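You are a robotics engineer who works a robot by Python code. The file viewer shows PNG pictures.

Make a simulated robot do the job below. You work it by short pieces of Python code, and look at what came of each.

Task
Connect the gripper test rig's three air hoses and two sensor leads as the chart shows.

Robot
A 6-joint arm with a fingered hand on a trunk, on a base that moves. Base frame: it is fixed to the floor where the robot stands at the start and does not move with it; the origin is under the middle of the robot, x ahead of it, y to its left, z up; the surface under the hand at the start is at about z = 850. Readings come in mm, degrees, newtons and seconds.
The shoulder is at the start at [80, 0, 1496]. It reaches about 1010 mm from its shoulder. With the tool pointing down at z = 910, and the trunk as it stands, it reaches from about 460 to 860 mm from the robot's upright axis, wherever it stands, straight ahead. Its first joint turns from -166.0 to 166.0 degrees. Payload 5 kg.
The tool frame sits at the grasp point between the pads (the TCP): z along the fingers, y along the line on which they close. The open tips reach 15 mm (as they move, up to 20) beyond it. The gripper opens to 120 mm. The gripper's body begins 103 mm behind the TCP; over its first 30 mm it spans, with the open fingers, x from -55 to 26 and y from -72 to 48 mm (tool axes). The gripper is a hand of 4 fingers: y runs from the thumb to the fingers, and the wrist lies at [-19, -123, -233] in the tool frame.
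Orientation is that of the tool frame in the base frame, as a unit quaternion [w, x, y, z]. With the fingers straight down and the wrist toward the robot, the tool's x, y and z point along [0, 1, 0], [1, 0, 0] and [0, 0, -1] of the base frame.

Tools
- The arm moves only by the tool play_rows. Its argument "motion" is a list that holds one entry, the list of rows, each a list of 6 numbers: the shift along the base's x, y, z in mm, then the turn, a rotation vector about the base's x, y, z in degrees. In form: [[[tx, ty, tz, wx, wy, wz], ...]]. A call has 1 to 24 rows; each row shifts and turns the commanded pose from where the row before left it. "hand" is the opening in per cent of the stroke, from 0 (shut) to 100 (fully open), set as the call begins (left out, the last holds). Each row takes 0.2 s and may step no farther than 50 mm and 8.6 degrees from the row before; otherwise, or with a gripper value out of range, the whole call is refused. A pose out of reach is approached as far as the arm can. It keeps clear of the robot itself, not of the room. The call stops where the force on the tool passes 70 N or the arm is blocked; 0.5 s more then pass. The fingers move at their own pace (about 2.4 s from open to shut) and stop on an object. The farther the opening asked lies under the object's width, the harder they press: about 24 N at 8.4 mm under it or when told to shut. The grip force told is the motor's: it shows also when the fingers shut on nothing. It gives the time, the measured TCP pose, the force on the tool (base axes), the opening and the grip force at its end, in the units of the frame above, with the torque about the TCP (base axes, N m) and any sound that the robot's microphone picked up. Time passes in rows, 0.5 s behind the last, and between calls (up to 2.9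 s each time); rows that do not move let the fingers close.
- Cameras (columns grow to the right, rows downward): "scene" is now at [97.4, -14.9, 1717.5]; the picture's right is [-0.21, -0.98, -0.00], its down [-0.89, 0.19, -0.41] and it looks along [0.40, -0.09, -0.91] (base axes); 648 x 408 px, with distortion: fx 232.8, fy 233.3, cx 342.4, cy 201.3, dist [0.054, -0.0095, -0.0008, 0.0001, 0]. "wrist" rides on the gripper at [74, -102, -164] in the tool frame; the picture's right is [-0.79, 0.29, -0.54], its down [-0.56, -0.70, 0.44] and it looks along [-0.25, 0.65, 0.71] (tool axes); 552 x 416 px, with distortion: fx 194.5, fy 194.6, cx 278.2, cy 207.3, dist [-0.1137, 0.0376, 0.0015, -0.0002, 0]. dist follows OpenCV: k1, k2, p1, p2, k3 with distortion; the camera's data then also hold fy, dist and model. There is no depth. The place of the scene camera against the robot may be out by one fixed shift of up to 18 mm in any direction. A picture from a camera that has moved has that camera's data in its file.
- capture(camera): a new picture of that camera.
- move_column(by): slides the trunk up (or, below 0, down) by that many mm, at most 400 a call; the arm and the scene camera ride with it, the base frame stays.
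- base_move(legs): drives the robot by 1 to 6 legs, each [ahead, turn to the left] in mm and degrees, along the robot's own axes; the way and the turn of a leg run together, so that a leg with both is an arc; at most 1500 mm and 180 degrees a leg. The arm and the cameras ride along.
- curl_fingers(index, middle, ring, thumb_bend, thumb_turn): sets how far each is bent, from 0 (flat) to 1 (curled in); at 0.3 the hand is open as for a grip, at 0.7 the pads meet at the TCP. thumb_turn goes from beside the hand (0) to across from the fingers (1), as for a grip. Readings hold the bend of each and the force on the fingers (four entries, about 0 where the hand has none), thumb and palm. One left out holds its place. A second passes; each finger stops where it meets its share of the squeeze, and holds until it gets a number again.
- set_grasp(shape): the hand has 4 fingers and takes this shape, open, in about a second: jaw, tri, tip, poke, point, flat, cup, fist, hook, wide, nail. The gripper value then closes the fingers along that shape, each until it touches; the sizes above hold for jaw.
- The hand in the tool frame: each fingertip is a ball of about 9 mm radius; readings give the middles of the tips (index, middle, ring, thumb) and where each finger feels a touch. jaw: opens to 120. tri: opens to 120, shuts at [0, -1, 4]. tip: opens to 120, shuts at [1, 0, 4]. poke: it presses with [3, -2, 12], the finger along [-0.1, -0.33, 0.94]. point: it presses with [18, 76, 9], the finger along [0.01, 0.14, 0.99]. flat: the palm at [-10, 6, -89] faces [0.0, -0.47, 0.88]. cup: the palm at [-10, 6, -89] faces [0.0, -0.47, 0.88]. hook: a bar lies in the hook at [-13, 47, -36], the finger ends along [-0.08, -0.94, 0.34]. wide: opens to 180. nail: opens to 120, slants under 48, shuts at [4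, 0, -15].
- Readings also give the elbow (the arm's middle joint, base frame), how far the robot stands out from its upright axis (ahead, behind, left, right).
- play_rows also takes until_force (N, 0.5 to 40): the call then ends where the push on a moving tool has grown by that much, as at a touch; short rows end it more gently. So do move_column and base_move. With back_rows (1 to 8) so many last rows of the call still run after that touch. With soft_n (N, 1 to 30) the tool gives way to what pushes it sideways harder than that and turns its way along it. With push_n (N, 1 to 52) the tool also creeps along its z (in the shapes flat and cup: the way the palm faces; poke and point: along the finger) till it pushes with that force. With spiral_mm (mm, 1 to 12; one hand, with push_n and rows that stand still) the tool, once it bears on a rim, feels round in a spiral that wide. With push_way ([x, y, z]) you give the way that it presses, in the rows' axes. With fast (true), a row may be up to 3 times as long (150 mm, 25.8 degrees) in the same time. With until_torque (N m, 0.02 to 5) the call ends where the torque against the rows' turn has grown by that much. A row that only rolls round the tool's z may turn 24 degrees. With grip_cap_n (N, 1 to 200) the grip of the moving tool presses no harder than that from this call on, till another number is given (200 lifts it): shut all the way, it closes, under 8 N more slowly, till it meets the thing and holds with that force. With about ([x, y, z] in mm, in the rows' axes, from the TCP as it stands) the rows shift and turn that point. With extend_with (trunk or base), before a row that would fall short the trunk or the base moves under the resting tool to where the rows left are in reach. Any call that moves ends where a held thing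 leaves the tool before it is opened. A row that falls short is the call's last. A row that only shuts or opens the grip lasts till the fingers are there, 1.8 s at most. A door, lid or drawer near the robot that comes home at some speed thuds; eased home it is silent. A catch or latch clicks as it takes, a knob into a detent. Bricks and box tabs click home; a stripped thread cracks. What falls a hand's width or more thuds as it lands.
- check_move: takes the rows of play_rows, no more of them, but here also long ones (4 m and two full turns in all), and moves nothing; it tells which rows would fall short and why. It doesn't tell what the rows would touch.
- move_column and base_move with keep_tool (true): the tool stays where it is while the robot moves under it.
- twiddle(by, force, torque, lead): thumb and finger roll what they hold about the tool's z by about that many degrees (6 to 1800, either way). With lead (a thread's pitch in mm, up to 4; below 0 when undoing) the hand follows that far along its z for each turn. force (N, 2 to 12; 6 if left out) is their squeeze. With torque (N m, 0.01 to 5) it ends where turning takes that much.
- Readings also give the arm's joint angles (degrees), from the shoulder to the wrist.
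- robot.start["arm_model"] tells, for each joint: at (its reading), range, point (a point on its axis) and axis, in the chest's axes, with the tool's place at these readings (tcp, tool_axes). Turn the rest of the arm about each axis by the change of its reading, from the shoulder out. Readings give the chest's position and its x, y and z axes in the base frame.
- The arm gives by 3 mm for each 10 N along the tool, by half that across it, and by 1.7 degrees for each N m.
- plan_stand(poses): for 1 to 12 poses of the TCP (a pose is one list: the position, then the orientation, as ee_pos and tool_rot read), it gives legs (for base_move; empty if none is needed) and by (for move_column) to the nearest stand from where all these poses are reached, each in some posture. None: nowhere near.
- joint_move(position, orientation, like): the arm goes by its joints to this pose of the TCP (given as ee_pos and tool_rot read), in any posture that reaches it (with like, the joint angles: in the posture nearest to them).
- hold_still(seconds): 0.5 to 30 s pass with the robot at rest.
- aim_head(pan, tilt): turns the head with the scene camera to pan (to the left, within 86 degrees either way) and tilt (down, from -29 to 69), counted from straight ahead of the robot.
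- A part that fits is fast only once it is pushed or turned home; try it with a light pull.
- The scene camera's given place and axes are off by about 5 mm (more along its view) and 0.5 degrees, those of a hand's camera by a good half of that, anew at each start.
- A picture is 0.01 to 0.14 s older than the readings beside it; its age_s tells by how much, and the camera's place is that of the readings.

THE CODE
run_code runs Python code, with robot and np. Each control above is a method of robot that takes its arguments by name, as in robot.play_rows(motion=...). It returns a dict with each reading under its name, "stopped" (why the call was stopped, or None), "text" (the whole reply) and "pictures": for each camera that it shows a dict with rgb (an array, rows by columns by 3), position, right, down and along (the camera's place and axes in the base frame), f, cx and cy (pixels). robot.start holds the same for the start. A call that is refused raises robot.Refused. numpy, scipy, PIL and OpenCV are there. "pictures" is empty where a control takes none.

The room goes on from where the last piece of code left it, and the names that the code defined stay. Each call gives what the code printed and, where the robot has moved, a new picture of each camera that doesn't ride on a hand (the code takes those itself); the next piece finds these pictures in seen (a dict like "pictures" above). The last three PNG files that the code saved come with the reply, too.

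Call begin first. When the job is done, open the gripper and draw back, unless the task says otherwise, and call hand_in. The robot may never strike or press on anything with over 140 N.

Request:
begin()

```text
The code runs in /workdir/runs/start0.
time_s: 0.0
ee_pos: [663.2, -266.0, 1237.2]
tool_rot: [0.0, 0.707, 0.707, 0.0]
ft_force: [0.4, -0.7, 0.0]
wrist_torque: [0.02, 0.02, 0.0]
grip_width: 119.6
finger_force: 0.1
shape: jaw
bend: [0.3, 0.3, 0.3, 0.3, 0.97]
finger forces: [0.0, 0.1, 0.1, 0.0, 0.1, 0.1]
fingertips: [[8.0, 68.5, 3.9], [-14.0, 69.3, 4.6], [-36.0, 69.5, -0.4], [0.5, -68.8, 2.0]]
joint angles: [31.8, 42.7, 0.0, 99.9, 19.6, -108.9, -19.8]
elbow: [337.4, -160.2, 1223.5]
trunk travel left (down, up): [-775.0, 65.0]
robot x, y, heading: [1.7, -4.5, 0.1]
stands out: [755.0, 296.0, 338.0, 338.0]
chest position: [0.5, -0.6, 1495.8]
chest axes: [[1.0, 0.0, -0.0001], [0.0, 1.0, 0.0001], [0.0001, -0.0001, 1.0]]
head pan, tilt: [-12.3, 65.6]
at 0 s; pictures: scene
```

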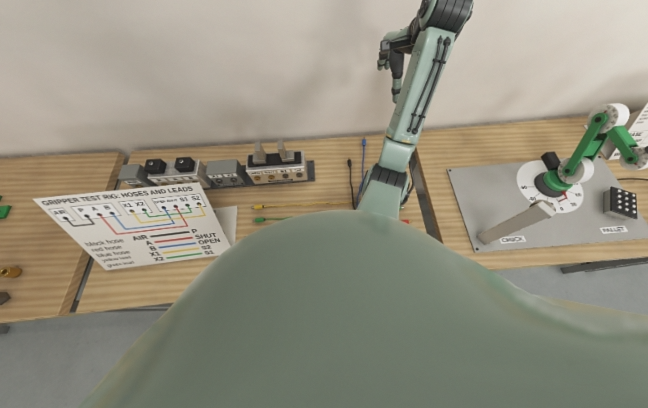

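```python
from PIL import Image
import cv2, json
print({k:(v if k not in('pictures',) else list(v.keys())) for k,v in robot.start.items()})
def save(p,name,scale=2,crop=None):
    im=p['rgb'] if isinstance(p,dict) else p
    if crop is not None:
        x0,y0,x1,y1=crop; im=im[y0:y1,x0:x1]
    im=cv2.resize(im,None,fx=scale,fy=scale,interpolation=cv2.INTER_CUBIC)
    Image.fromarray(im).save(name)
s=robot.capture(camera='scene'); print(s.keys())
ps=s['pictures']['scene']; print({k:v for k,v in ps.items() if k!='rgb'})
save(ps,'a.png',5,(20,120,330,290))
w=robot.capture(camera='wrist'); pw=w['pictures']['wrist'];print({k:v for k,v in pw.items() if k!='rgb'})
save(pw,'b.png',2)
```

```text
{'stopped': None, 'text': 'time_s: 0.0\nee_pos: [663.2, -266.0, 1237.2]\ntool_rot: [0.0, 0.707, 0.707, 0.0]\nft_force: [0.4, -0.7, 0.0]\nwrist_torque: [0.02, 0.02, 0.0]\ngrip_width: 119.6\nfinger_force: 0.1\nshape: jaw\nbend: [0.3, 0.3, 0.3, 0.3, 0.97]\nfinger forces: [0.0, 0.1, 0.1, 0.0, 0.1, 0.1]\nfingertips: [[8.0, 68.5, 3.9], [-14.0, 69.3, 4.6], [-36.0, 69.5, -0.4], [0.5, -68.8, 2.0]]\njoint angles: [31.8, 42.7, 0.0, 99.9, 19.6, -108.9, -19.8]\nelbow: [337.4, -160.2, 1223.5]\ntrunk travel left (down, up): [-775.0, 65.0]\nrobot x, y, heading: [1.7, -4.5, 0.1]\nstands out: [755.0, 296.0, 338.0, 338.0]\nchest position: [0.5, -0.6, 1495.8]\nchest axes: [[1.0, 0.0, -0.0001], [0.0, 1.0, 0.0001], [0.0001, -0.0001, 1.0]]\nhead pan, tilt: [-12.3, 65.6]', 'time_s': 0.0, 'ee_pos': [663.2, -266.0, 1237.2], 'tool_rot': [0.0, 0.707, 0.707, 0.0], 'ft_force': [0.4, -0.7, 0.0], 'wrist_torque': [0.02, 0.02, 0.0], 'grip_width': 119.6, 'finger_force': 0.1, 'shape': 'jaw', 'bend': [0.3, 0.3, 0.3, 0.3, 0.97], 'finger forces': [0.0, 0.1, 0.1, 0.0, 0.1, 0.1], 'fingertips': [[8.0, 68.5, 3.9], [-14.0, 69.3,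 4.6], [-36.0, 69.5, -0.4], [0.5, -68.8, 2.0]], 'joint angles': [31.8, 42.7, 0.0, 99.9, 19.6, -108.9, -19.8], 'elbow': [337.4, -160.2, 1223.5], 'trunk travel left (down, up)': [-775.0, 65.0], 'robot x, y, heading': [1.7, -4.5, 0.1], 'stands out': [755.0, 296.0, 338.0, 338.0], 'chest position': [0.5, -0.6, 1495.8], 'chest axes': [[1.0, 0.0, -0.0001], [0.0, 1.0, 0.0001], [0.0001, -0.0001, 1.0]], 'head pan, tilt': [-12.3, 65.6], 'pictures': ['scene', 'wrist'], 'arm_model': {'at': [31.83, 42.73, 0.0, 99.91, 19.59, -108.94, -19.78], 'range': [[-164.0, 164.0], [-66.0, 124.0], [0.0, 0.0], [2.0, 147.0], [-164.0, 164.0], [-115.0, 115.0], [-172.0, 172.0]], 'point': [[79.8, 0.2, 105.1], [79.8, 0.2, 0.1], [150.3, -43.6, -89.6], [338.7, -160.6, -272.6], [420.9, -211.6, -209.7], [540.1, -285.6, -25.9], [582.2, -285.6, -81.8]], 'axis': [[0.0001, -0.0001, -1.0], [-0.5274, -0.8496, 0.0], [0.0, 0.0, 0.0], [-0.5274, -0.8496, 0.0], [0.5154, -0.32, 0.795], [-0.2704, -0.941, -0.2034], [0.6019, -0.0004, -0.7986]], 'slides': [False, False, False, False, False, False, False], 'tcp': [663.0, -266.2, -258.9], 'tool_axes': [[0.0002, 1.0, -0.0003], [1.0, -0.0002, 0.0001], [0.0001, -0.0003, -1.0]]}}
dict_keys(['stopped', 'text', 'taken', 'pictures'])
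{'position': array([  97.4,  -14.9, 1717.5]), 'right': array([-2.138e-01, -9.769e-01, -1.000e-04]), 'down': array([-0.8898,  0.1948, -0.4127]), 'along': array([ 0.4032, -0.0882, -0.9108]), 'f': 232.8, 'cx': 342.4, 'cy': 201.3, 'fy': 233.3, 'dist': array([ 0.054 , -0.0095, -0.0008,  0.0001,  0.    ]), 'model': 'radial', 'age_s': 0.04}
{'position': array([ 560.7, -194.1, 1400.3]), 'right': array([ 0.2892, -0.7889,  0.5422]), 'down': array([-0.6994, -0.5609, -0.4431]), 'along': array([ 0.6537, -0.251 , -0.7139]), 'f': 194.5, 'cx': 278.2, 'cy': 207.3, 'fy': 194.6, 'dist': array([-0.1137,  0.0376,  0.0015, -0.0002,  0.    ]), 'model': 'radial', 'age_s': 0.028}
at 0 s; pictures: a.png, b.png
```

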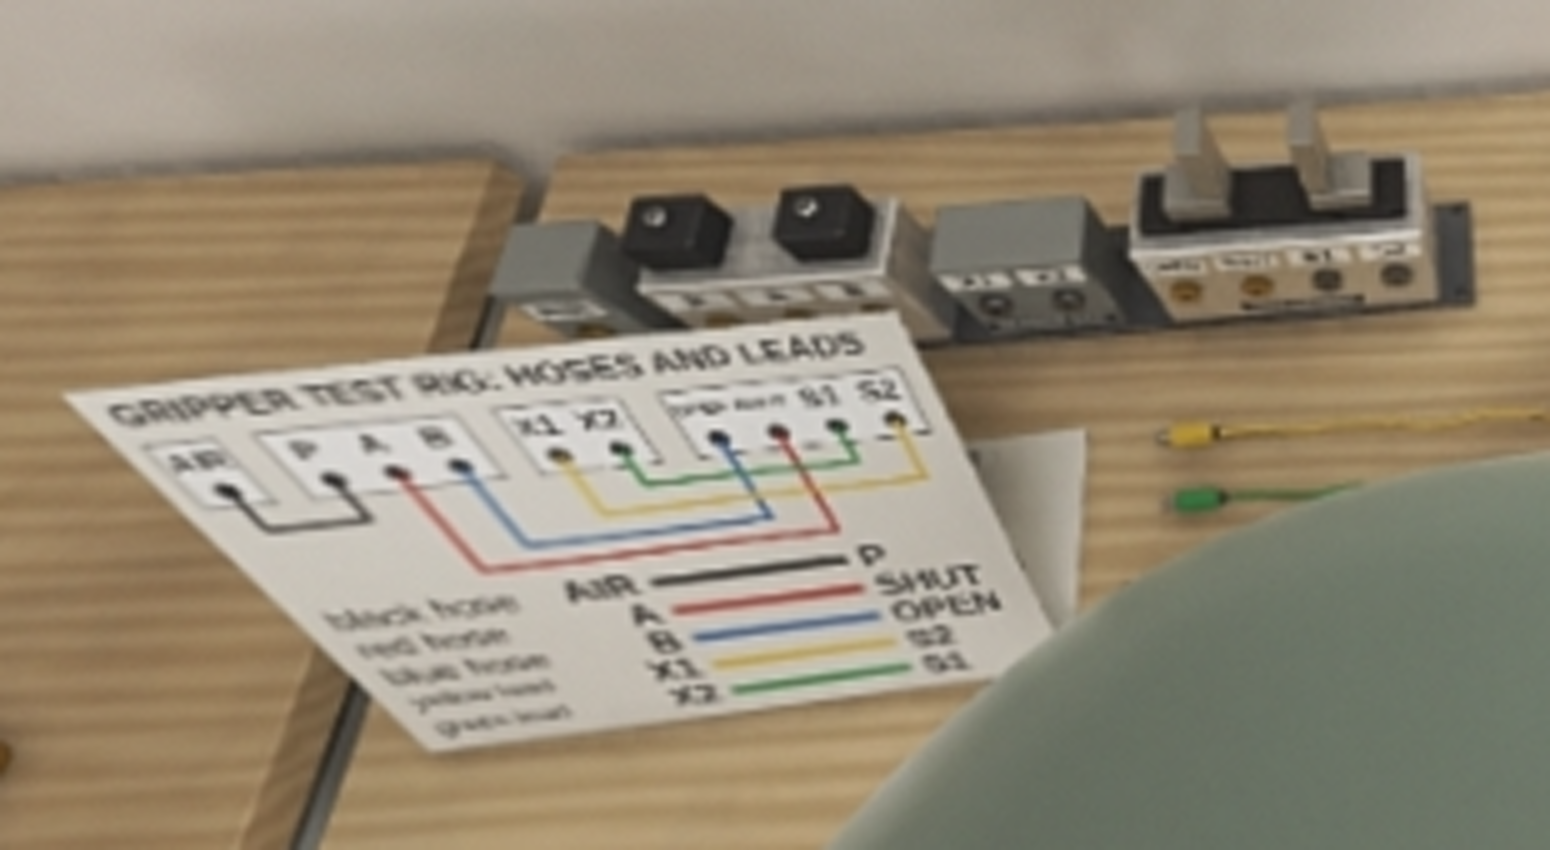

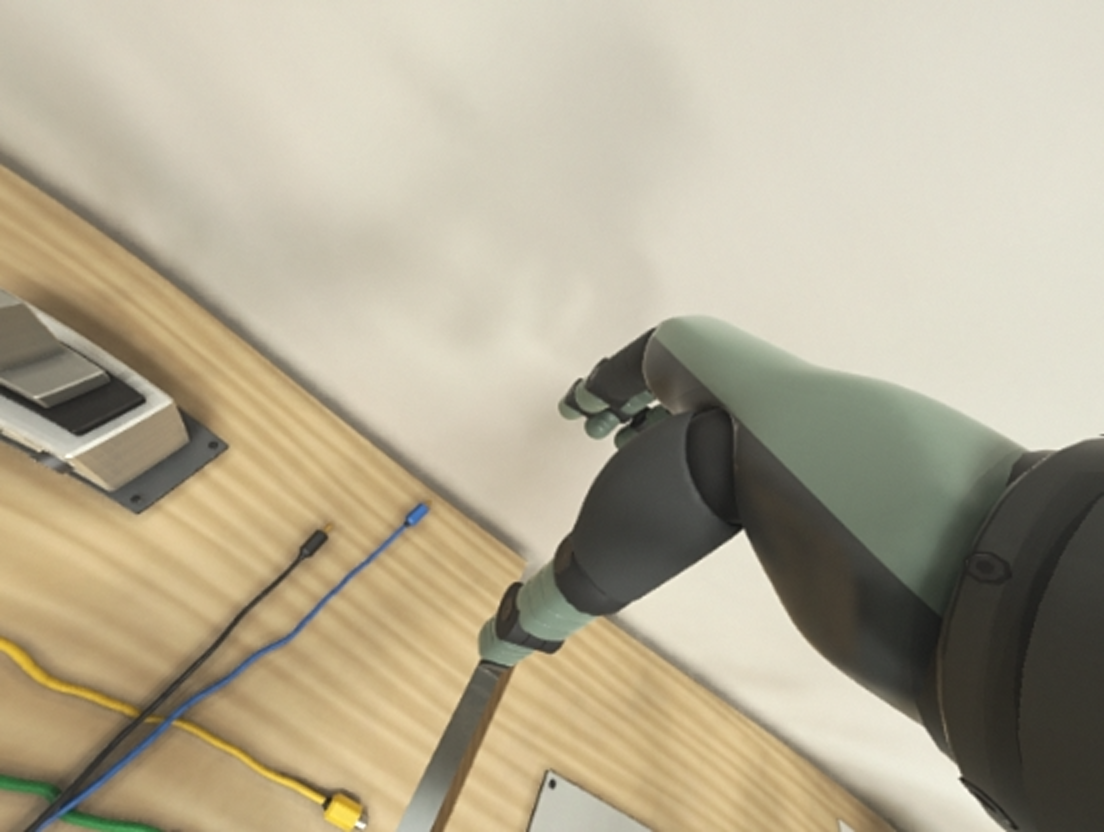

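```python
from scipy.spatial.transform import Rotation as Rot
def K(p): return np.array([[p['f'],0,p['cx']],[0,p.get('fy',p['f']),p['cy']],[0,0,1.]])
def Rc(p):
    M=np.array([p['right'],p['down'],p['along']],float).T
    u,s,vt=np.linalg.svd(M); return u@vt
def ray(p,u,v):
    n=cv2.undistortPointsIter(np.array([[[u,v]]],float),K(p),np.array(p['dist'],float),None,None,(3,100,1e-10))[0,0]
    d=Rc(p)@np.array([n[0],n[1],1.]); return d/np.linalg.norm(d)
def onz(p,u,v,z):
    d=ray(p,u,v); o=np.array(p['position'],float); return o+d*(z-o[2])/d[2]
def proj(p,X):
    X=np.atleast_2d(np.array(X,float)); c=(X-p['position'])@Rc(p)
    uv,_=cv2.projectPoints(c,np.zeros(3),np.zeros(3),K(p),np.array(p['dist'],float)); return uv[:,0,:]
def tri(obs):
    A=np.zeros((3,3));b=np.zeros(3)
    for p,u,v in obs:
        d=ray(p,u,v);M=np.eye(3)-np.outer(d,d);A+=M;b+=M@p['position']
    X=np.linalg.solve(A,b)
    return X,[np.round(proj(p,X)[0]-[u,v],1) for p,u,v in obs]
def cap(c): return robot.capture(camera=c)['pictures'][c]
def q2R(q): return Rot.from_quat([q[1],q[2],q[3],q[0]]).as_matrix()
def R2q(R):
    q=Rot.from_matrix(R).as_quat(); return [q[3],q[0],q[1],q[2]]
np.set_printoptions(precision=1,suppress=True)
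for n,(u,v) in dict(yel=(257,207),grn=(259,220),blk=(349,162),blu=(364,143),rigR=(314,180),edge=(150,305),back=(200,147),gap=(420,170),chartbl=(106,270),chartbr=(222,254)).items(): print(n,onz(ps,u,v,855))
S0=ps;W0=pw
r=robot.aim_head(pan=0,tilt=55); print(r['text'])
S1=cap('scene'); save(S1,'a.png',2)
```

```text
yel [527.7 240.3 855. ]
grn [470.6 236.4 855. ]
blk [ 657.8 -167.2  855. ]
blu [ 742.9 -257.   855. ]
rigR [601.5  -2.  855. ]
edge [249.4 598.7 855. ]
back [872.3 463.3 855. ]
gap [ 551.7 -455.7  855. ]
chartbl [399.2 754.5 855. ]
chartbr [367.4 374.6 855. ]
time_s: 1.1
ee_pos: [663.1, -266.0, 1237.2]
tool_rot: [0.0, 0.707, 0.707, 0.0]
ft_force: [-0.4, -0.7, -0.4]
wrist_torque: [0.0, -0.02, -0.02]
grip_width: 119.6
finger_force: 0.0
shape: jaw
bend: [0.3, 0.3, 0.3, 0.3, 0.97]
finger forces: [0.2, 0.0, 0.1, 0.0, 0.0, 0.1]
fingertips: [[8.0, 68.5, 3.9], [-14.0, 69.3, 4.6], [-36.0, 69.5, -0.4], [0.5, -68.8, 2.0]]
joint angles: [31.8, 42.7, 0.0, 99.9, 19.6, -108.9, -19.8]
elbow: [337.4, -160.2, 1223.5]
trunk travel left (down, up): [-775.0, 65.0]
robot x, y, heading: [1.7, -4.5, 0.1]
stands out: [755.0, 296.0, 338.0, 338.0]
chest position: [0.4, -0.6, 1495.8]
chest axes: [[1.0, 0.0, -0.0001], [0.0, 1.0, 0.0001], [0.0001, -0.0001, 1.0]]
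head pan, tilt: [-0.1, 55.0]
at 1 s; pictures: scene, a.png
```

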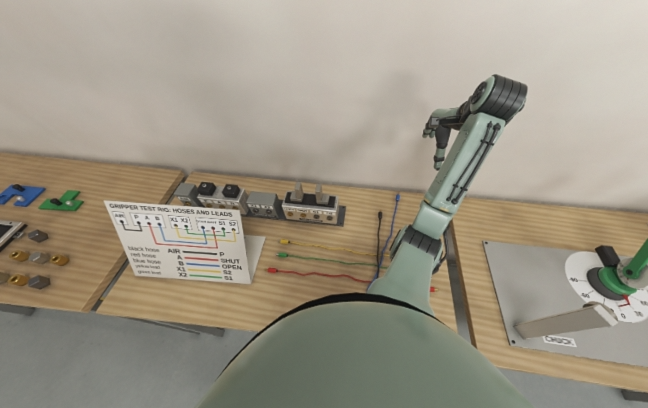

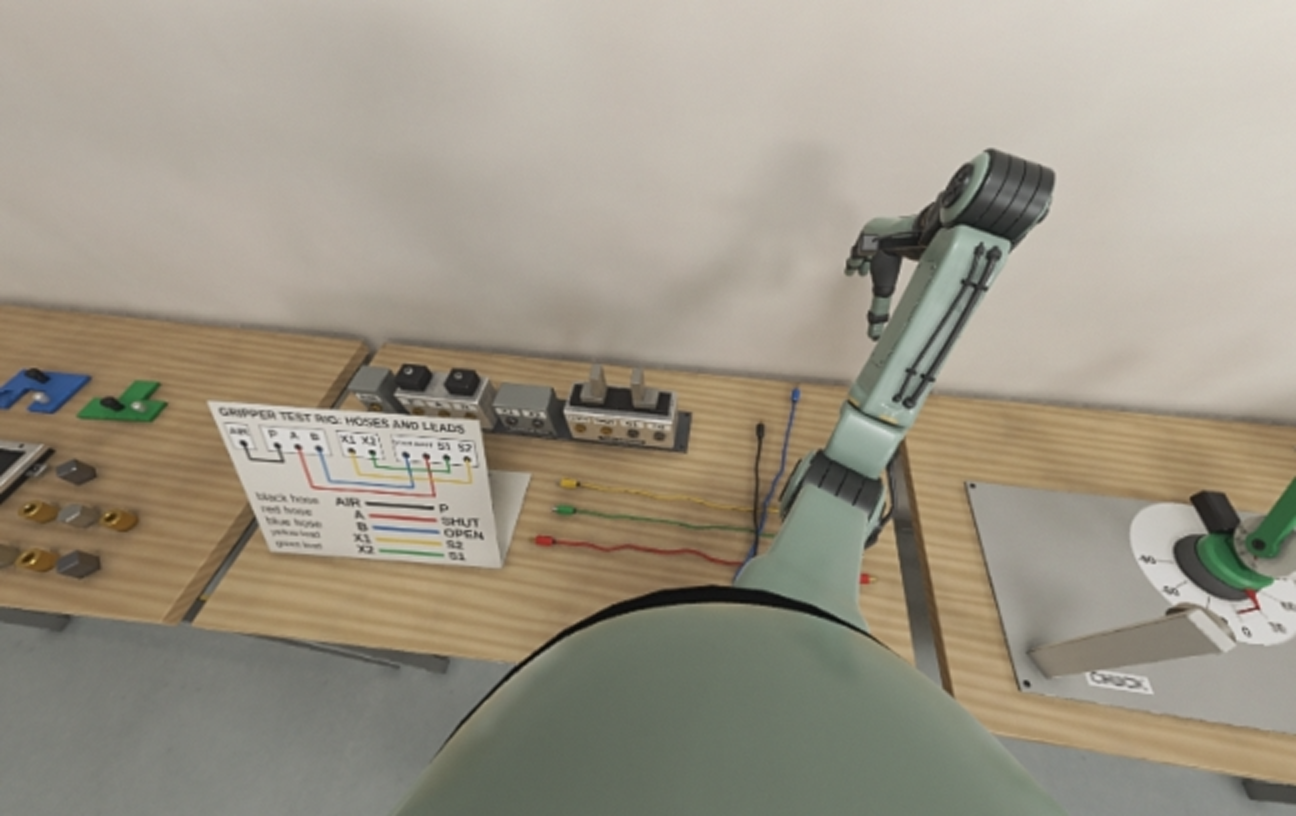

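```python
def ortho(p,z=850,xr=(150,950),yr=(-550,750),res=1.0,grid=100):
    xs=np.arange(xr[1],xr[0],-res); ys=np.arange(yr[1],yr[0],-res)
    X,Y=np.meshgrid(xs,ys,indexing='ij')
    P=np.stack([X,Y,np.full_like(X,z,dtype=float)],-1).reshape(-1,3)
    c=(P-p['position'])@Rc(p)
    zc=np.maximum(c[:,2],1e-3); x=c[:,0]/zc;y=c[:,1]/zc; r2=x*x+y*y
    k1,k2,p1,p2,k3=p['dist']; f=1+k1*r2+k2*r2**2+k3*r2**3
    xd=x*f+2*p1*x*y+p2*(r2+2*x*x); yd=y*f+p1*(r2+2*y*y)+2*p2*x*y
    u=xd*p['f']+p['cx']; v=yd*p.get('fy',p['f'])+p['cy']; bad=(c[:,2]<1)|(r2>4.5); u[bad]=-10
    im=cv2.remap(p['rgb'],u.reshape(X.shape).astype(np.float32),v.reshape(X.shape).astype(np.float32),cv2.INTER_CUBIC)
    im=np.ascontiguousarray(im)
    if grid:
        ov=im.copy()
        for gx in np.arange(np.ceil(xr[0]/grid)*grid,xr[1],grid):
            r=int(round((xr[1]-gx)/res)); cv2.line(ov,(0,r),(im.shape[1],r),(0,255,255),1); cv2.putText(im,str(int(gx)),(2,r-2),0,0.45,(255,0,0),1);cv2.putText(ov,str(int(gx)),(2,r-2),0,0.45,(255,0,0),1)
        for gy in np.arange(np.ceil(yr[0]/grid)*grid,yr[1],grid):
            cc=int(round((yr[1]-gy)/res)); cv2.line(ov,(cc,0),(cc,im.shape[0]),(0,255,255),1); cv2.putText(im,str(int(gy)),(cc+2,12),0,0.45,(255,0,0),1);cv2.putText(ov,str(int(gy)),(cc+2,12),0,0.45,(255,0,0),1)
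        im=cv2.addWeighted(im,0.7,ov,0.3,0)
    return im
print(S1['position'])
r=robot.aim_head(pan=0,tilt=40)
S2=cap('scene'); print(S2['position'])
Image.fromarray(ortho(S2)).save('a.png')
save(S2,'b.png',4,(90,210,480,390))
```

```text
[ 114.5   -0.4 1731.7]
[ 131.7   -0.4 1756.4]
at 2 s; pictures: scene, a.png, b.png
```

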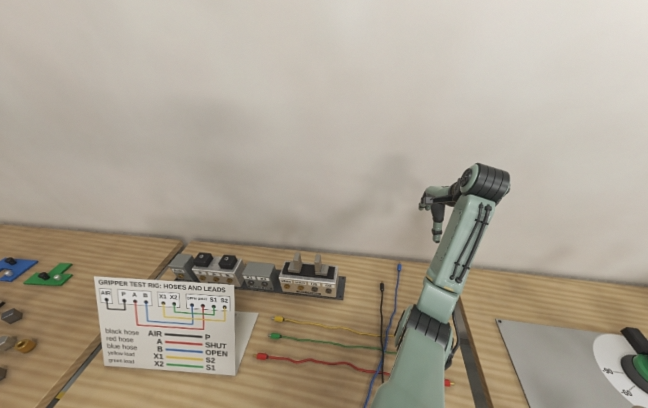

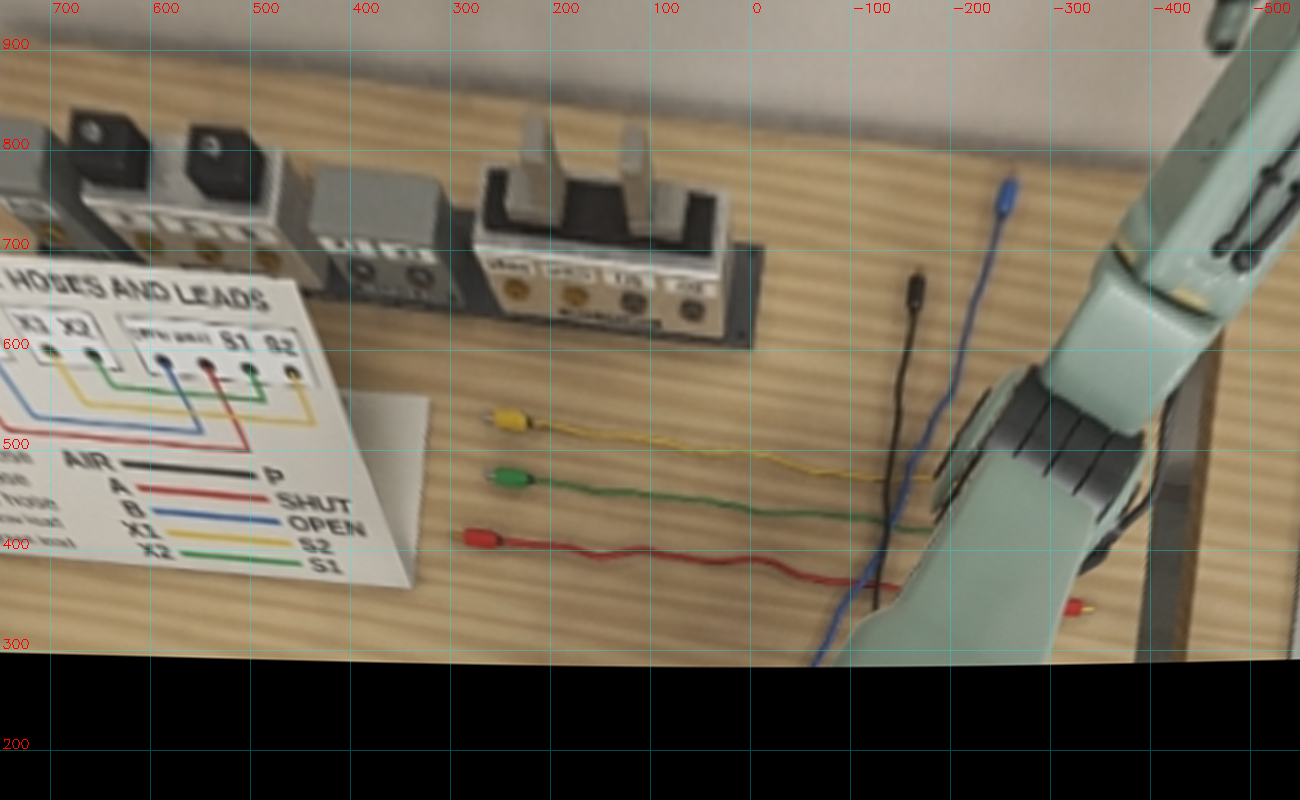

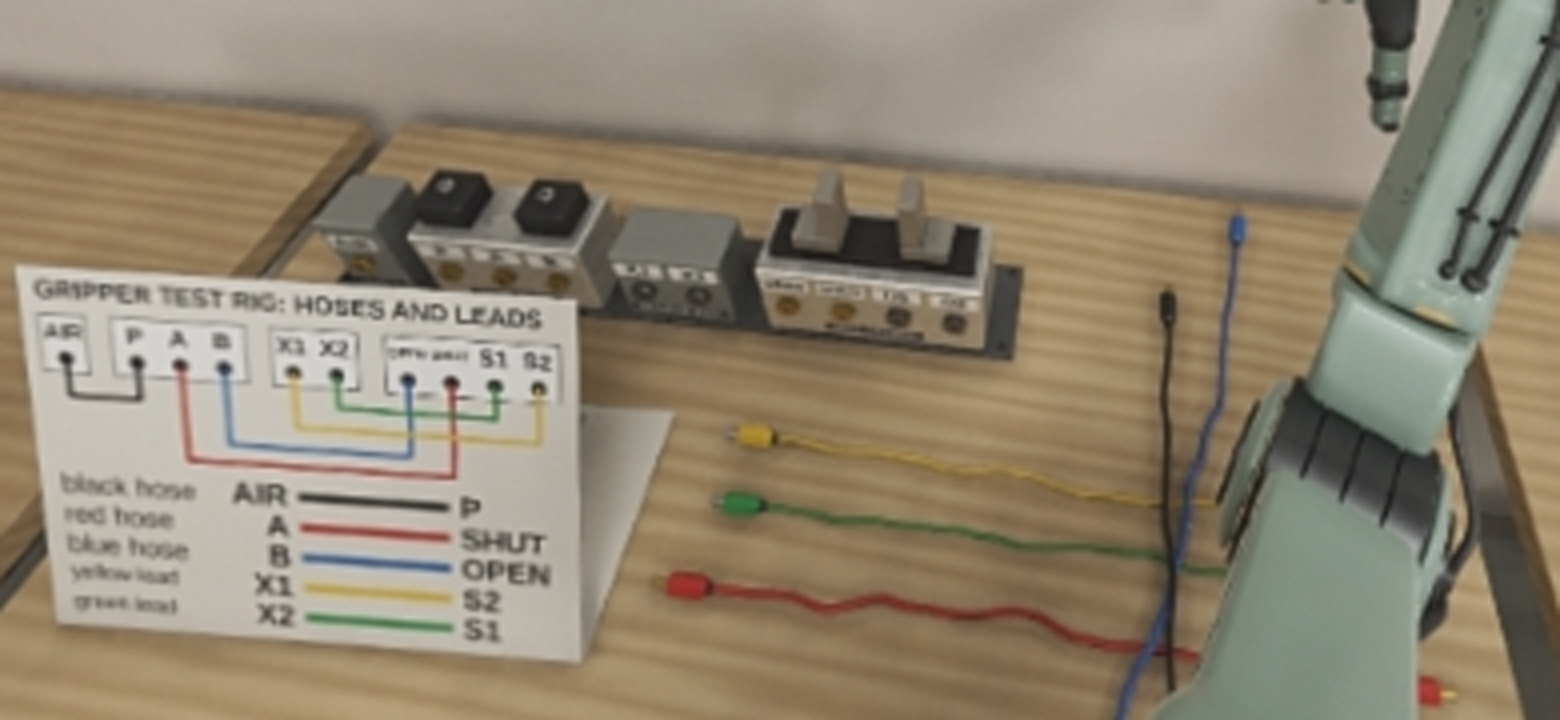

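```python
ST={'r':r}
def upd(r):
    ST['r']=r; return r
def pos(): return np.array(ST['r']['ee_pos'],float)
def rot(): return q2R(ST['r']['tool_rot'])
def brief(r=None):
    r=r or ST['r']
    print('t',r['time_s'],'pos',r['ee_pos'],'q',r['tool_rot'],'F',r['ft_force'],'T',r['wrist_torque'],'w',r['grip_width'],'gf',r['finger_force'],'ff',r['finger forces'],'stop',r['stopped'])
    ex=[l for l in r['text'].split('\n') if not any(l.startswith(k) for k in ['time_s','ee_pos','tool_rot','ft_force','wrist_torque','grip_width','finger_force','shape','bend','finger forces','fingertips','joint angles','elbow','trunk travel','robot x','stands out','chest','head pan'])]
    if ex: print('   ',ex)
def mkrows(p,R=None,step=30,astep=6,p0=None,R0=None):
    p0=pos() if p0 is None else p0; R0=rot() if R0 is None else R0
    d=np.array(p,float)-p0
    w=np.zeros(3) if R is None else np.degrees(Rot.from_matrix(R@R0.T).as_rotvec())
    n=int(max(1,np.ceil(np.linalg.norm(d)/step),np.ceil(np.linalg.norm(w)/astep)))
    return [list(map(float,np.r_[d/n,w/n]))]*n
def play(rows,**kw):
    r=None
    for i in range(0,len(rows),24):
        r=upd(robot.play_rows(motion=[rows[i:i+24]],**kw))
        if r['stopped']: break
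    return r
def goto(p,R=None,step=30,astep=6,q=False,**kw):
    r=play(mkrows(p,R,step,astep),**kw)
    if not q or r['stopped']: brief(r)
    return r
def chk(p,R=None):
    r=robot.check_move(motion=[mkrows(p,R,200,40)]); print(r['text']); return r
Rdown=q2R([0,.70711,.70711,0])
chk([560,100,1237])
r=goto([560,100,1237],Rdown)
print(r['text'])
W1=cap('wrist'); save(W1,'a.png',2)
upd(robot.aim_head(pan=-10,tilt=55)); S3=cap('scene')
Image.fromarray(ortho(S3,xr=(100,900))).save('b.png')
```

```text
would fall short: row 1, 2 (row 1: joint 5 at its end (1 is at the shoulder); short by 86.0 mm and 0.0 degrees; no clear posture reaches the last pose from here; it does with the base -100.0 mm ahead and 0.0 to the left; it does with the tool turned by [11.0, -11.0, 0.0] degrees about the base axes; with extend_with the robot looks for a place from which the rows are in reach)
fingertips at the last pose, as now bent (base frame): [[628.0, 108.0, 1233.0], [629.0, 86.0, 1232.0], [629.0, 64.0, 1237.0], [491.0, 100.0, 1235.0]]
t 3.6 pos [636.2, -161.6, 1235.9] q [0.004, 0.708, 0.707, 0.0] F [0.5, -0.4, 0.3] T [0.02, 0.01, -0.04] w 119.7 gf 0.1 ff [0.0, 0.0, 0.0, 0.0, 0.0, 0.0] stop None
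    ['out of reach, approached as far as the arm can: row 4 (row 4: joint 5 at its end (1 is at the shoulder); short by 11.0 mm and 0.0 degrees)', "joints allow a turn about the tool's z of: [20.0, 0.0]"]
time_s: 3.6
ee_pos: [636.2, -161.6, 1235.9]
tool_rot: [0.004, 0.708, 0.707, 0.0]
ft_force: [0.5, -0.4, 0.3]
wrist_torque: [0.02, 0.01, -0.04]
grip_width: 119.7
finger_force: 0.1
shape: jaw
bend: [0.3, 0.3, 0.3, 0.3, 0.97]
finger forces: [0.0, 0.0, 0.0, 0.0, 0.0, 0.0]
fingertips: [[8.0, 68.5, 3.9], [-14.0, 69.3, 4.6], [-36.0, 69.5, -0.4], [0.5, -68.8, 2.0]]
joint angles: [22.7, 35.9, 0.0, 115.3, 14.6, -115.2, -12.1]
elbow: [328.5, -105.3, 1189.0]
out of reach, approached as far as the arm can: row 4 (row 4: joint 5 at its end (1 is at the shoulder); short by 11.0 mm and 0.0 degrees)
joints allow a turn about the tool's z of: [20.0, 0.0]
trunk travel left (down, up): [-775.0, 65.0]
robot x, y, heading: [1.7, -4.5, 0.1]
stands out: [728.0, 296.0, 338.0, 338.0]
chest position: [0.4, -0.2, 1495.8]
chest axes: [[1.0, -0.0001, -0.0001], [0.0001, 1.0, -0.0001], [0.0001, 0.0001, 1.0]]
head pan, tilt: [-0.1, 39.9]
at 5 s; pictures: scene, a.png, b.png
```

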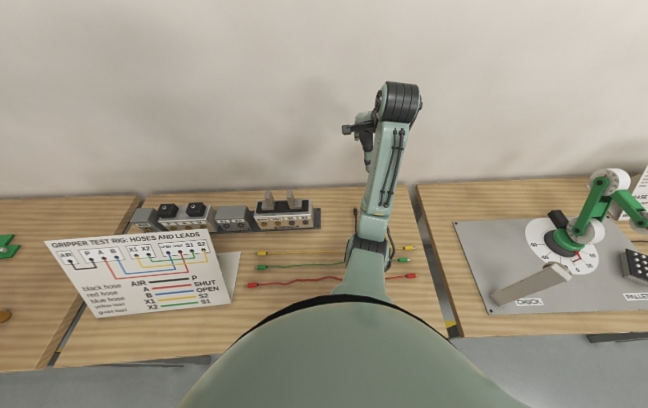

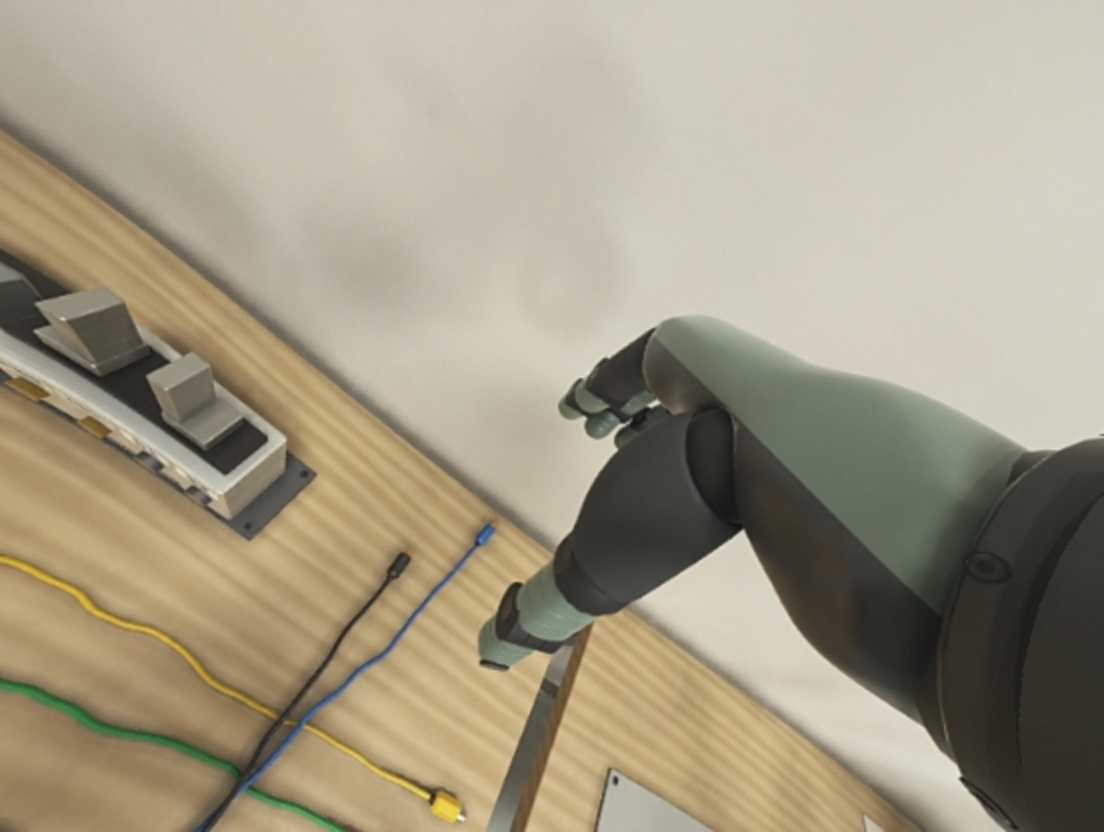

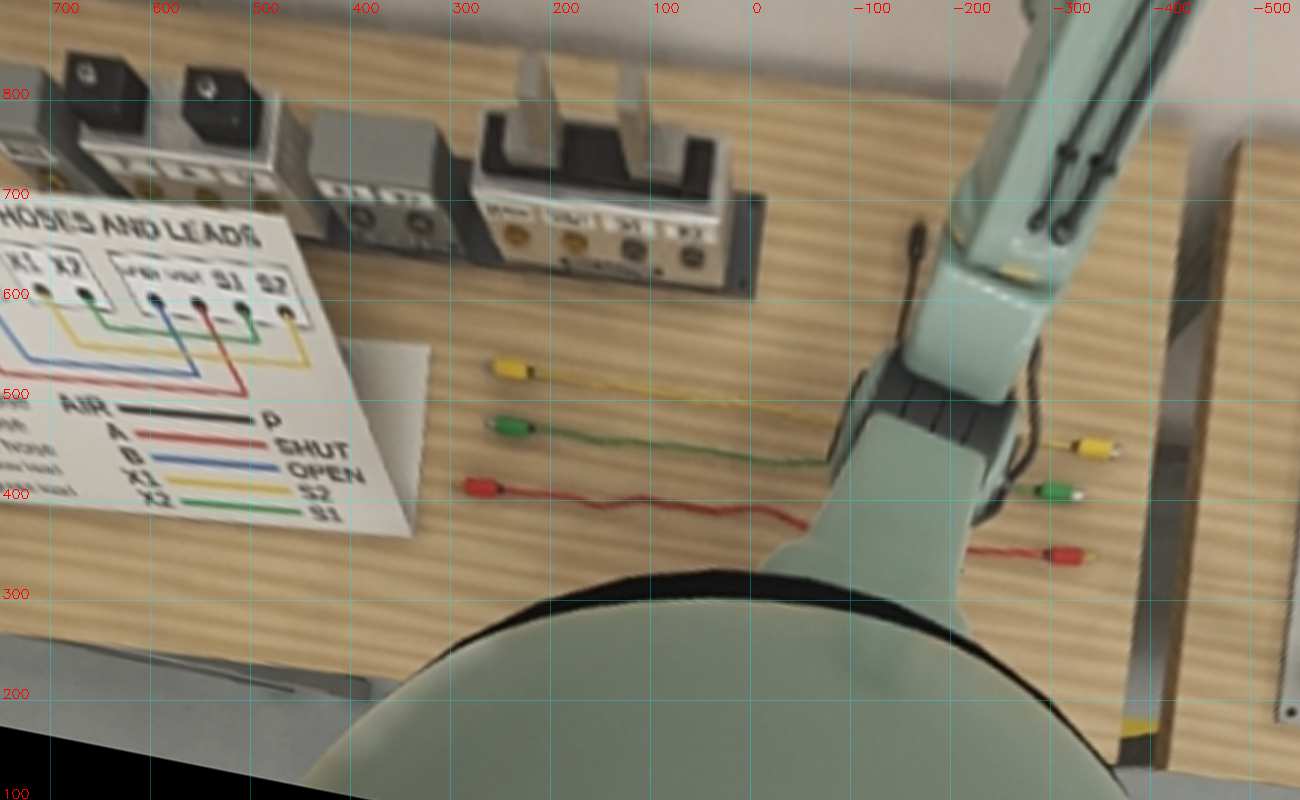

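```python
print('blue',tri([(W0,208.5,257.5),(W1,242.5,267.5),(S2,399.3,267.3),(S0,364,143)]))
print('blk',tri([(W0,157,272),(W1,199.5,282.5),(S2,381.8,286.3),(S0,349,162)]))
print('yel',tri([(W0,171.5,406),(W1,223,402.5)]))
print('plate corner front',tri([(W0,69.5,256.5),(W1,124.5,269.5),(S2,343,299.3)]))
print('plate corner back',tri([(W0,114.5,223),(W1,157.5,237.5),(S2,345.8,277)]))
print('chart TR',tri([(S0,198.8,182.6),(S2,234,285),(S1,240,209.5)]))
print('chart TL',tri([(S0,33,198.5),(S2,94.3,276.3),(S1,104,200.5)]))
AM=robot.start['arm_model']
def fk(qj):
    T=np.eye(4);pts=[]
    for i in range(7):
        a=np.array(AM['axis'][i]);p=np.array(AM['point'][i])
        pts.append((T@np.r_[p,1])[:3])
        if np.linalg.norm(a)<.5: continue
        R=Rot.from_rotvec(a/np.linalg.norm(a)*np.radians(qj[i]-AM['at'][i])).as_matrix()
        Ti=np.eye(4);Ti[:3,:3]=R;Ti[:3,3]=p-R@p;T=T@Ti
    return (T@np.r_[AM['tcp'],1])[:3],T[:3,:3]@np.array(AM['tool_axes']).T,np.array(pts)
print(fk(ST['r']['joint angles']))
print(fk([0,0,0,0,0,0,0]))
```

```text
blue (array([ 758.8, -258.8,  837.4]), [array([1.2, 1.1]), array([0.2, 0.5]), array([-0.5,  0.1]), array([-0.8, -0.3])])
blk (array([ 658.4, -164.7,  853.5]), [array([0.6, 0.6]), array([0.5, 0.8]), array([-0.4, -0.5]), array([-0.6,  0.2])])
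yel (array([ 456.2, -337. ,  856.5]), [array([ 0.1, -0.4]), array([-0. ,  0.3])])
plate corner front (array([606. ,  -0.1, 847.4]), [array([0.2, 0.8]), array([0.5, 0.8]), array([-0.8, -0.6])])
plate corner back (array([706.7, -12.2, 847.7]), [array([0. , 1.2]), array([0.6, 0.7]), array([-0.9, -0.8])])
chart TR (array([ 513.4,  320.9, 1113.3]), [array([-0. , -0.5]), array([ 0.5, -0.3]), array([-0.5,  0.7])])
chart TL (array([ 551.5,  744.1, 1111.5]), [array([-0.6,  0.2]), array([ 0.9, -0.2]), array([-0.3,  0. ])])
(array([ 636.2, -163.2, -260. ]), array([[ 0.,  1.,  0.],
       [ 1., -0., -0.],
       [-0.,  0., -1.]]), array([[  79.8,    0.2,  105.1],
       [  79.8,    0.2,    0.1],
       [ 146.1,  -27.7,  -98.7],
       [ 329.3, -104.8, -306.4],
       [ 409. , -138.3, -230. ],
       [ 512. , -181.6,  -27.6],
       [ 554.4, -181.8,  -83.2]]))
(array([   37.9,    19.5, -1007. ]), array([[ 0. ,  0.8, -0.6],
       [ 1. , -0. , -0. ],
       [-0. , -0.6, -0.8]]), array([[  79.8,    0.2,  105.1],
       [  79.8,    0.2,    0.1],
       [  79.9,    0.2, -122.1],
       [ 118.6,    0.1, -407. ],
       [  79.9,    0.1, -515.7],
       [  79.9,    0.1, -746.9],
       [  79.9,    0.1, -816.9]]))
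at 5 s; pictures: none, as the robot has not moved
```

```python
r=upd(robot.base_move(legs=[[-250,0]])); print(r['text'])
upd(robot.aim_head(pan=0,tilt=50)); S4=cap('scene')
Image.fromarray(ortho(S4,xr=(100,900))).save('b.png')
W2=cap('wrist'); save(W2,'a.png',2)
```

```text
time_s: 6.5
ee_pos: [385.6, -164.2, 1237.1]
tool_rot: [0.004, 0.708, 0.706, 0.002]
ft_force: [-0.9, -0.5, 0.2]
wrist_torque: [-0.02, -0.06, -0.04]
grip_width: 119.7
finger_force: 0.0
shape: jaw
bend: [0.3, 0.3, 0.3, 0.3, 0.97]
finger forces: [0.0, 0.0, 0.0, 0.0, 0.0, 0.0]
fingertips: [[8.0, 68.5, 3.9], [-14.0, 69.3, 4.6], [-36.0, 69.5, -0.4], [0.5, -68.8, 2.0]]
joint angles: [22.8, 35.9, 0.0, 115.2, 14.8, -115.1, -12.1]
elbow: [81.0, -107.8, 1188.1]
trunk travel left (down, up): [-775.0, 65.0]
robot x, y, heading: [-250.3, -2.0, -0.1]
stands out: [725.0, 296.0, 338.0, 338.0]
chest position: [-251.5, -0.5, 1495.6]
chest axes: [[1.0, 0.0, 0.0026], [0.0, 1.0, 0.0001], [-0.0026, -0.0001, 1.0]]
head pan, tilt: [-9.9, 55.0]
at 8 s; pictures: scene, b.png, a.png
```

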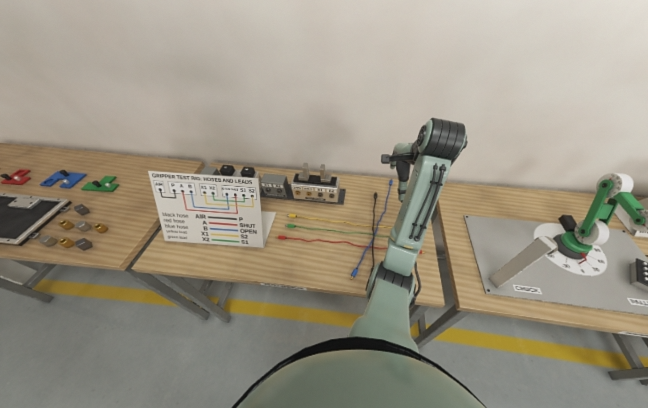

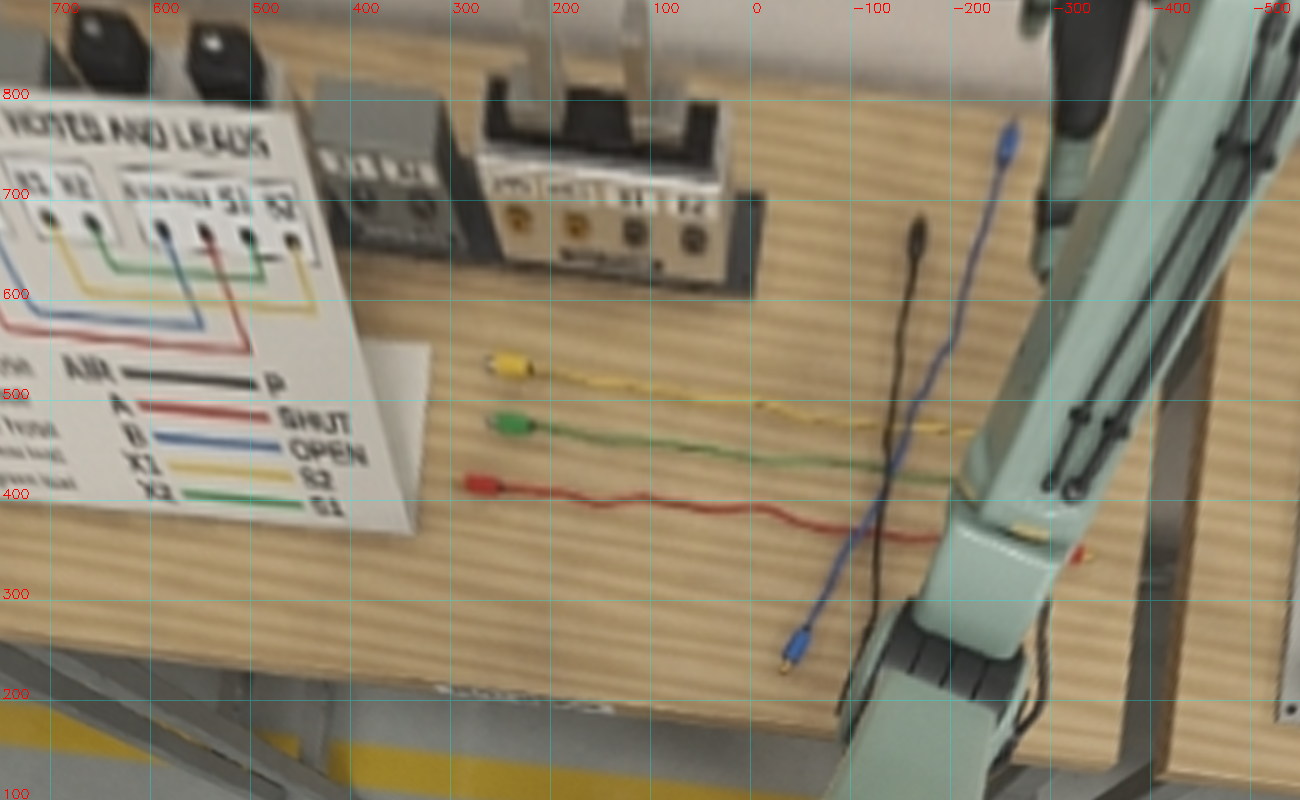

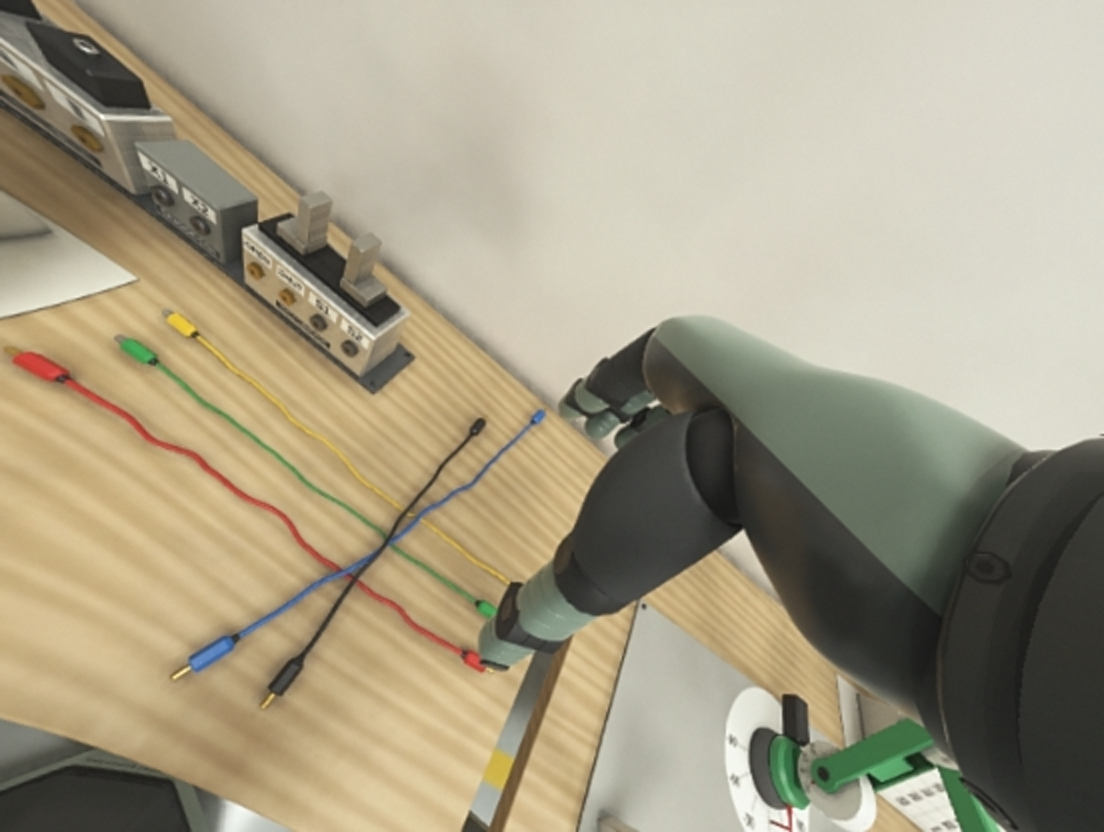

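```python
Z=[[0.]*6]
ims=[]
for sh in ['tri','tip','nail']:
    r=upd(robot.set_grasp(shape=sh)); print(sh,r['grip_width'],r['bend'],r['fingertips'])
    for h in [40,25,14]:
        r=play(Z,hand=h); print('  ',h,r['grip_width'],r['bend'],r['fingertips'])
    ims.append(cap('wrist')['rgb'][100:380,200:500])
save(np.hstack(ims),'a.png',2)
```

```text
tri 118.6 [0.31, 0.3, 0.92, 0.3, 0.97] [[10.8, 67.3, 4.7], [-11.3, 68.4, 4.7], [-33.5, -7.6, -61.1], [-0.4, -69.4, 2.4]]
   40 48.3 [0.54, 0.54, 0.95, 0.54, 1.0] [[11.3, 33.1, 4.7], [-11.6, 33.0, 4.7], [-32.5, -7.6, -65.5], [-0.1, -33.3, 3.9]]
   25 28.1 [0.6, 0.61, 0.95, 0.6, 1.0] [[10.6, 23.2, 5.6], [-11.6, 23.1, 5.2], [-32.7, -7.8, -66.4], [-0.1, -24.7, 4.2]]
   14 16.2 [0.64, 0.64, 0.95, 0.65, 1.0] [[11.1, 16.8, 5.6], [-11.5, 16.8, 5.1], [-32.7, -7.8, -66.4], [0.3, -18.6, 2.6]]
tip 113.6 [0.31, 0.91, 0.95, 0.3, 0.97] [[1.7, 65.6, 3.7], [-11.7, -4.3, -52.7], [-32.7, -7.8, -66.4], [-1.1, -67.9, 2.7]]
   40 45.7 [0.57, 0.93, 0.95, 0.54, 1.0] [[0.9, 27.3, 4.1], [-10.1, -4.0, -57.4], [-32.7, -7.8, -66.4], [0.8, -31.6, 3.5]]
   25 27.0 [0.59, 0.93, 0.95, 0.61, 1.0] [[1.6, 24.0, 5.0], [-11.7, -4.0, -55.7], [-32.7, -7.8, -66.4], [0.3, -24.9, 3.8]]
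   14 14.6 [0.64, 0.93, 0.95, 0.65, 1.0] [[2.6, 16.3, 5.2], [-11.7, -4.0, -55.7], [-33.2, -7.5, -64.7], [0.0, -16.8, 2.9]]
nail 111.6 [0.31, 0.93, 0.95, 0.34, 0.98] [[-0.2, 66.9, 4.3], [-12.4, -4.4, -55.4], [-32.3, -8.7, -64.9], [0.8, -68.1, 3.1]]
   40 40.4 [0.67, 0.94, 0.96, 0.47, 1.0] [[3.1, 29.6, -14.1], [-11.7, -4.5, -57.9], [-33.0, -7.8, -68.0], [2.1, -30.3, -16.4]]
   25 31.0 [0.71, 0.93, 0.95, 0.48, 1.0] [[5.0, 23.9, -14.7], [-11.1, -4.0, -55.0], [-33.0, -7.9, -65.2], [3.2, -26.7, -15.7]]
   14 17.5 [0.73, 0.93, 0.95, 0.48, 1.0] [[4.6, 17.4, -15.6], [-10.3, -3.4, -55.4], [-33.0, -7.9, -65.2], [3.4, -18.6, -17.5]]
at 25 s; pictures: scene, a.png
```

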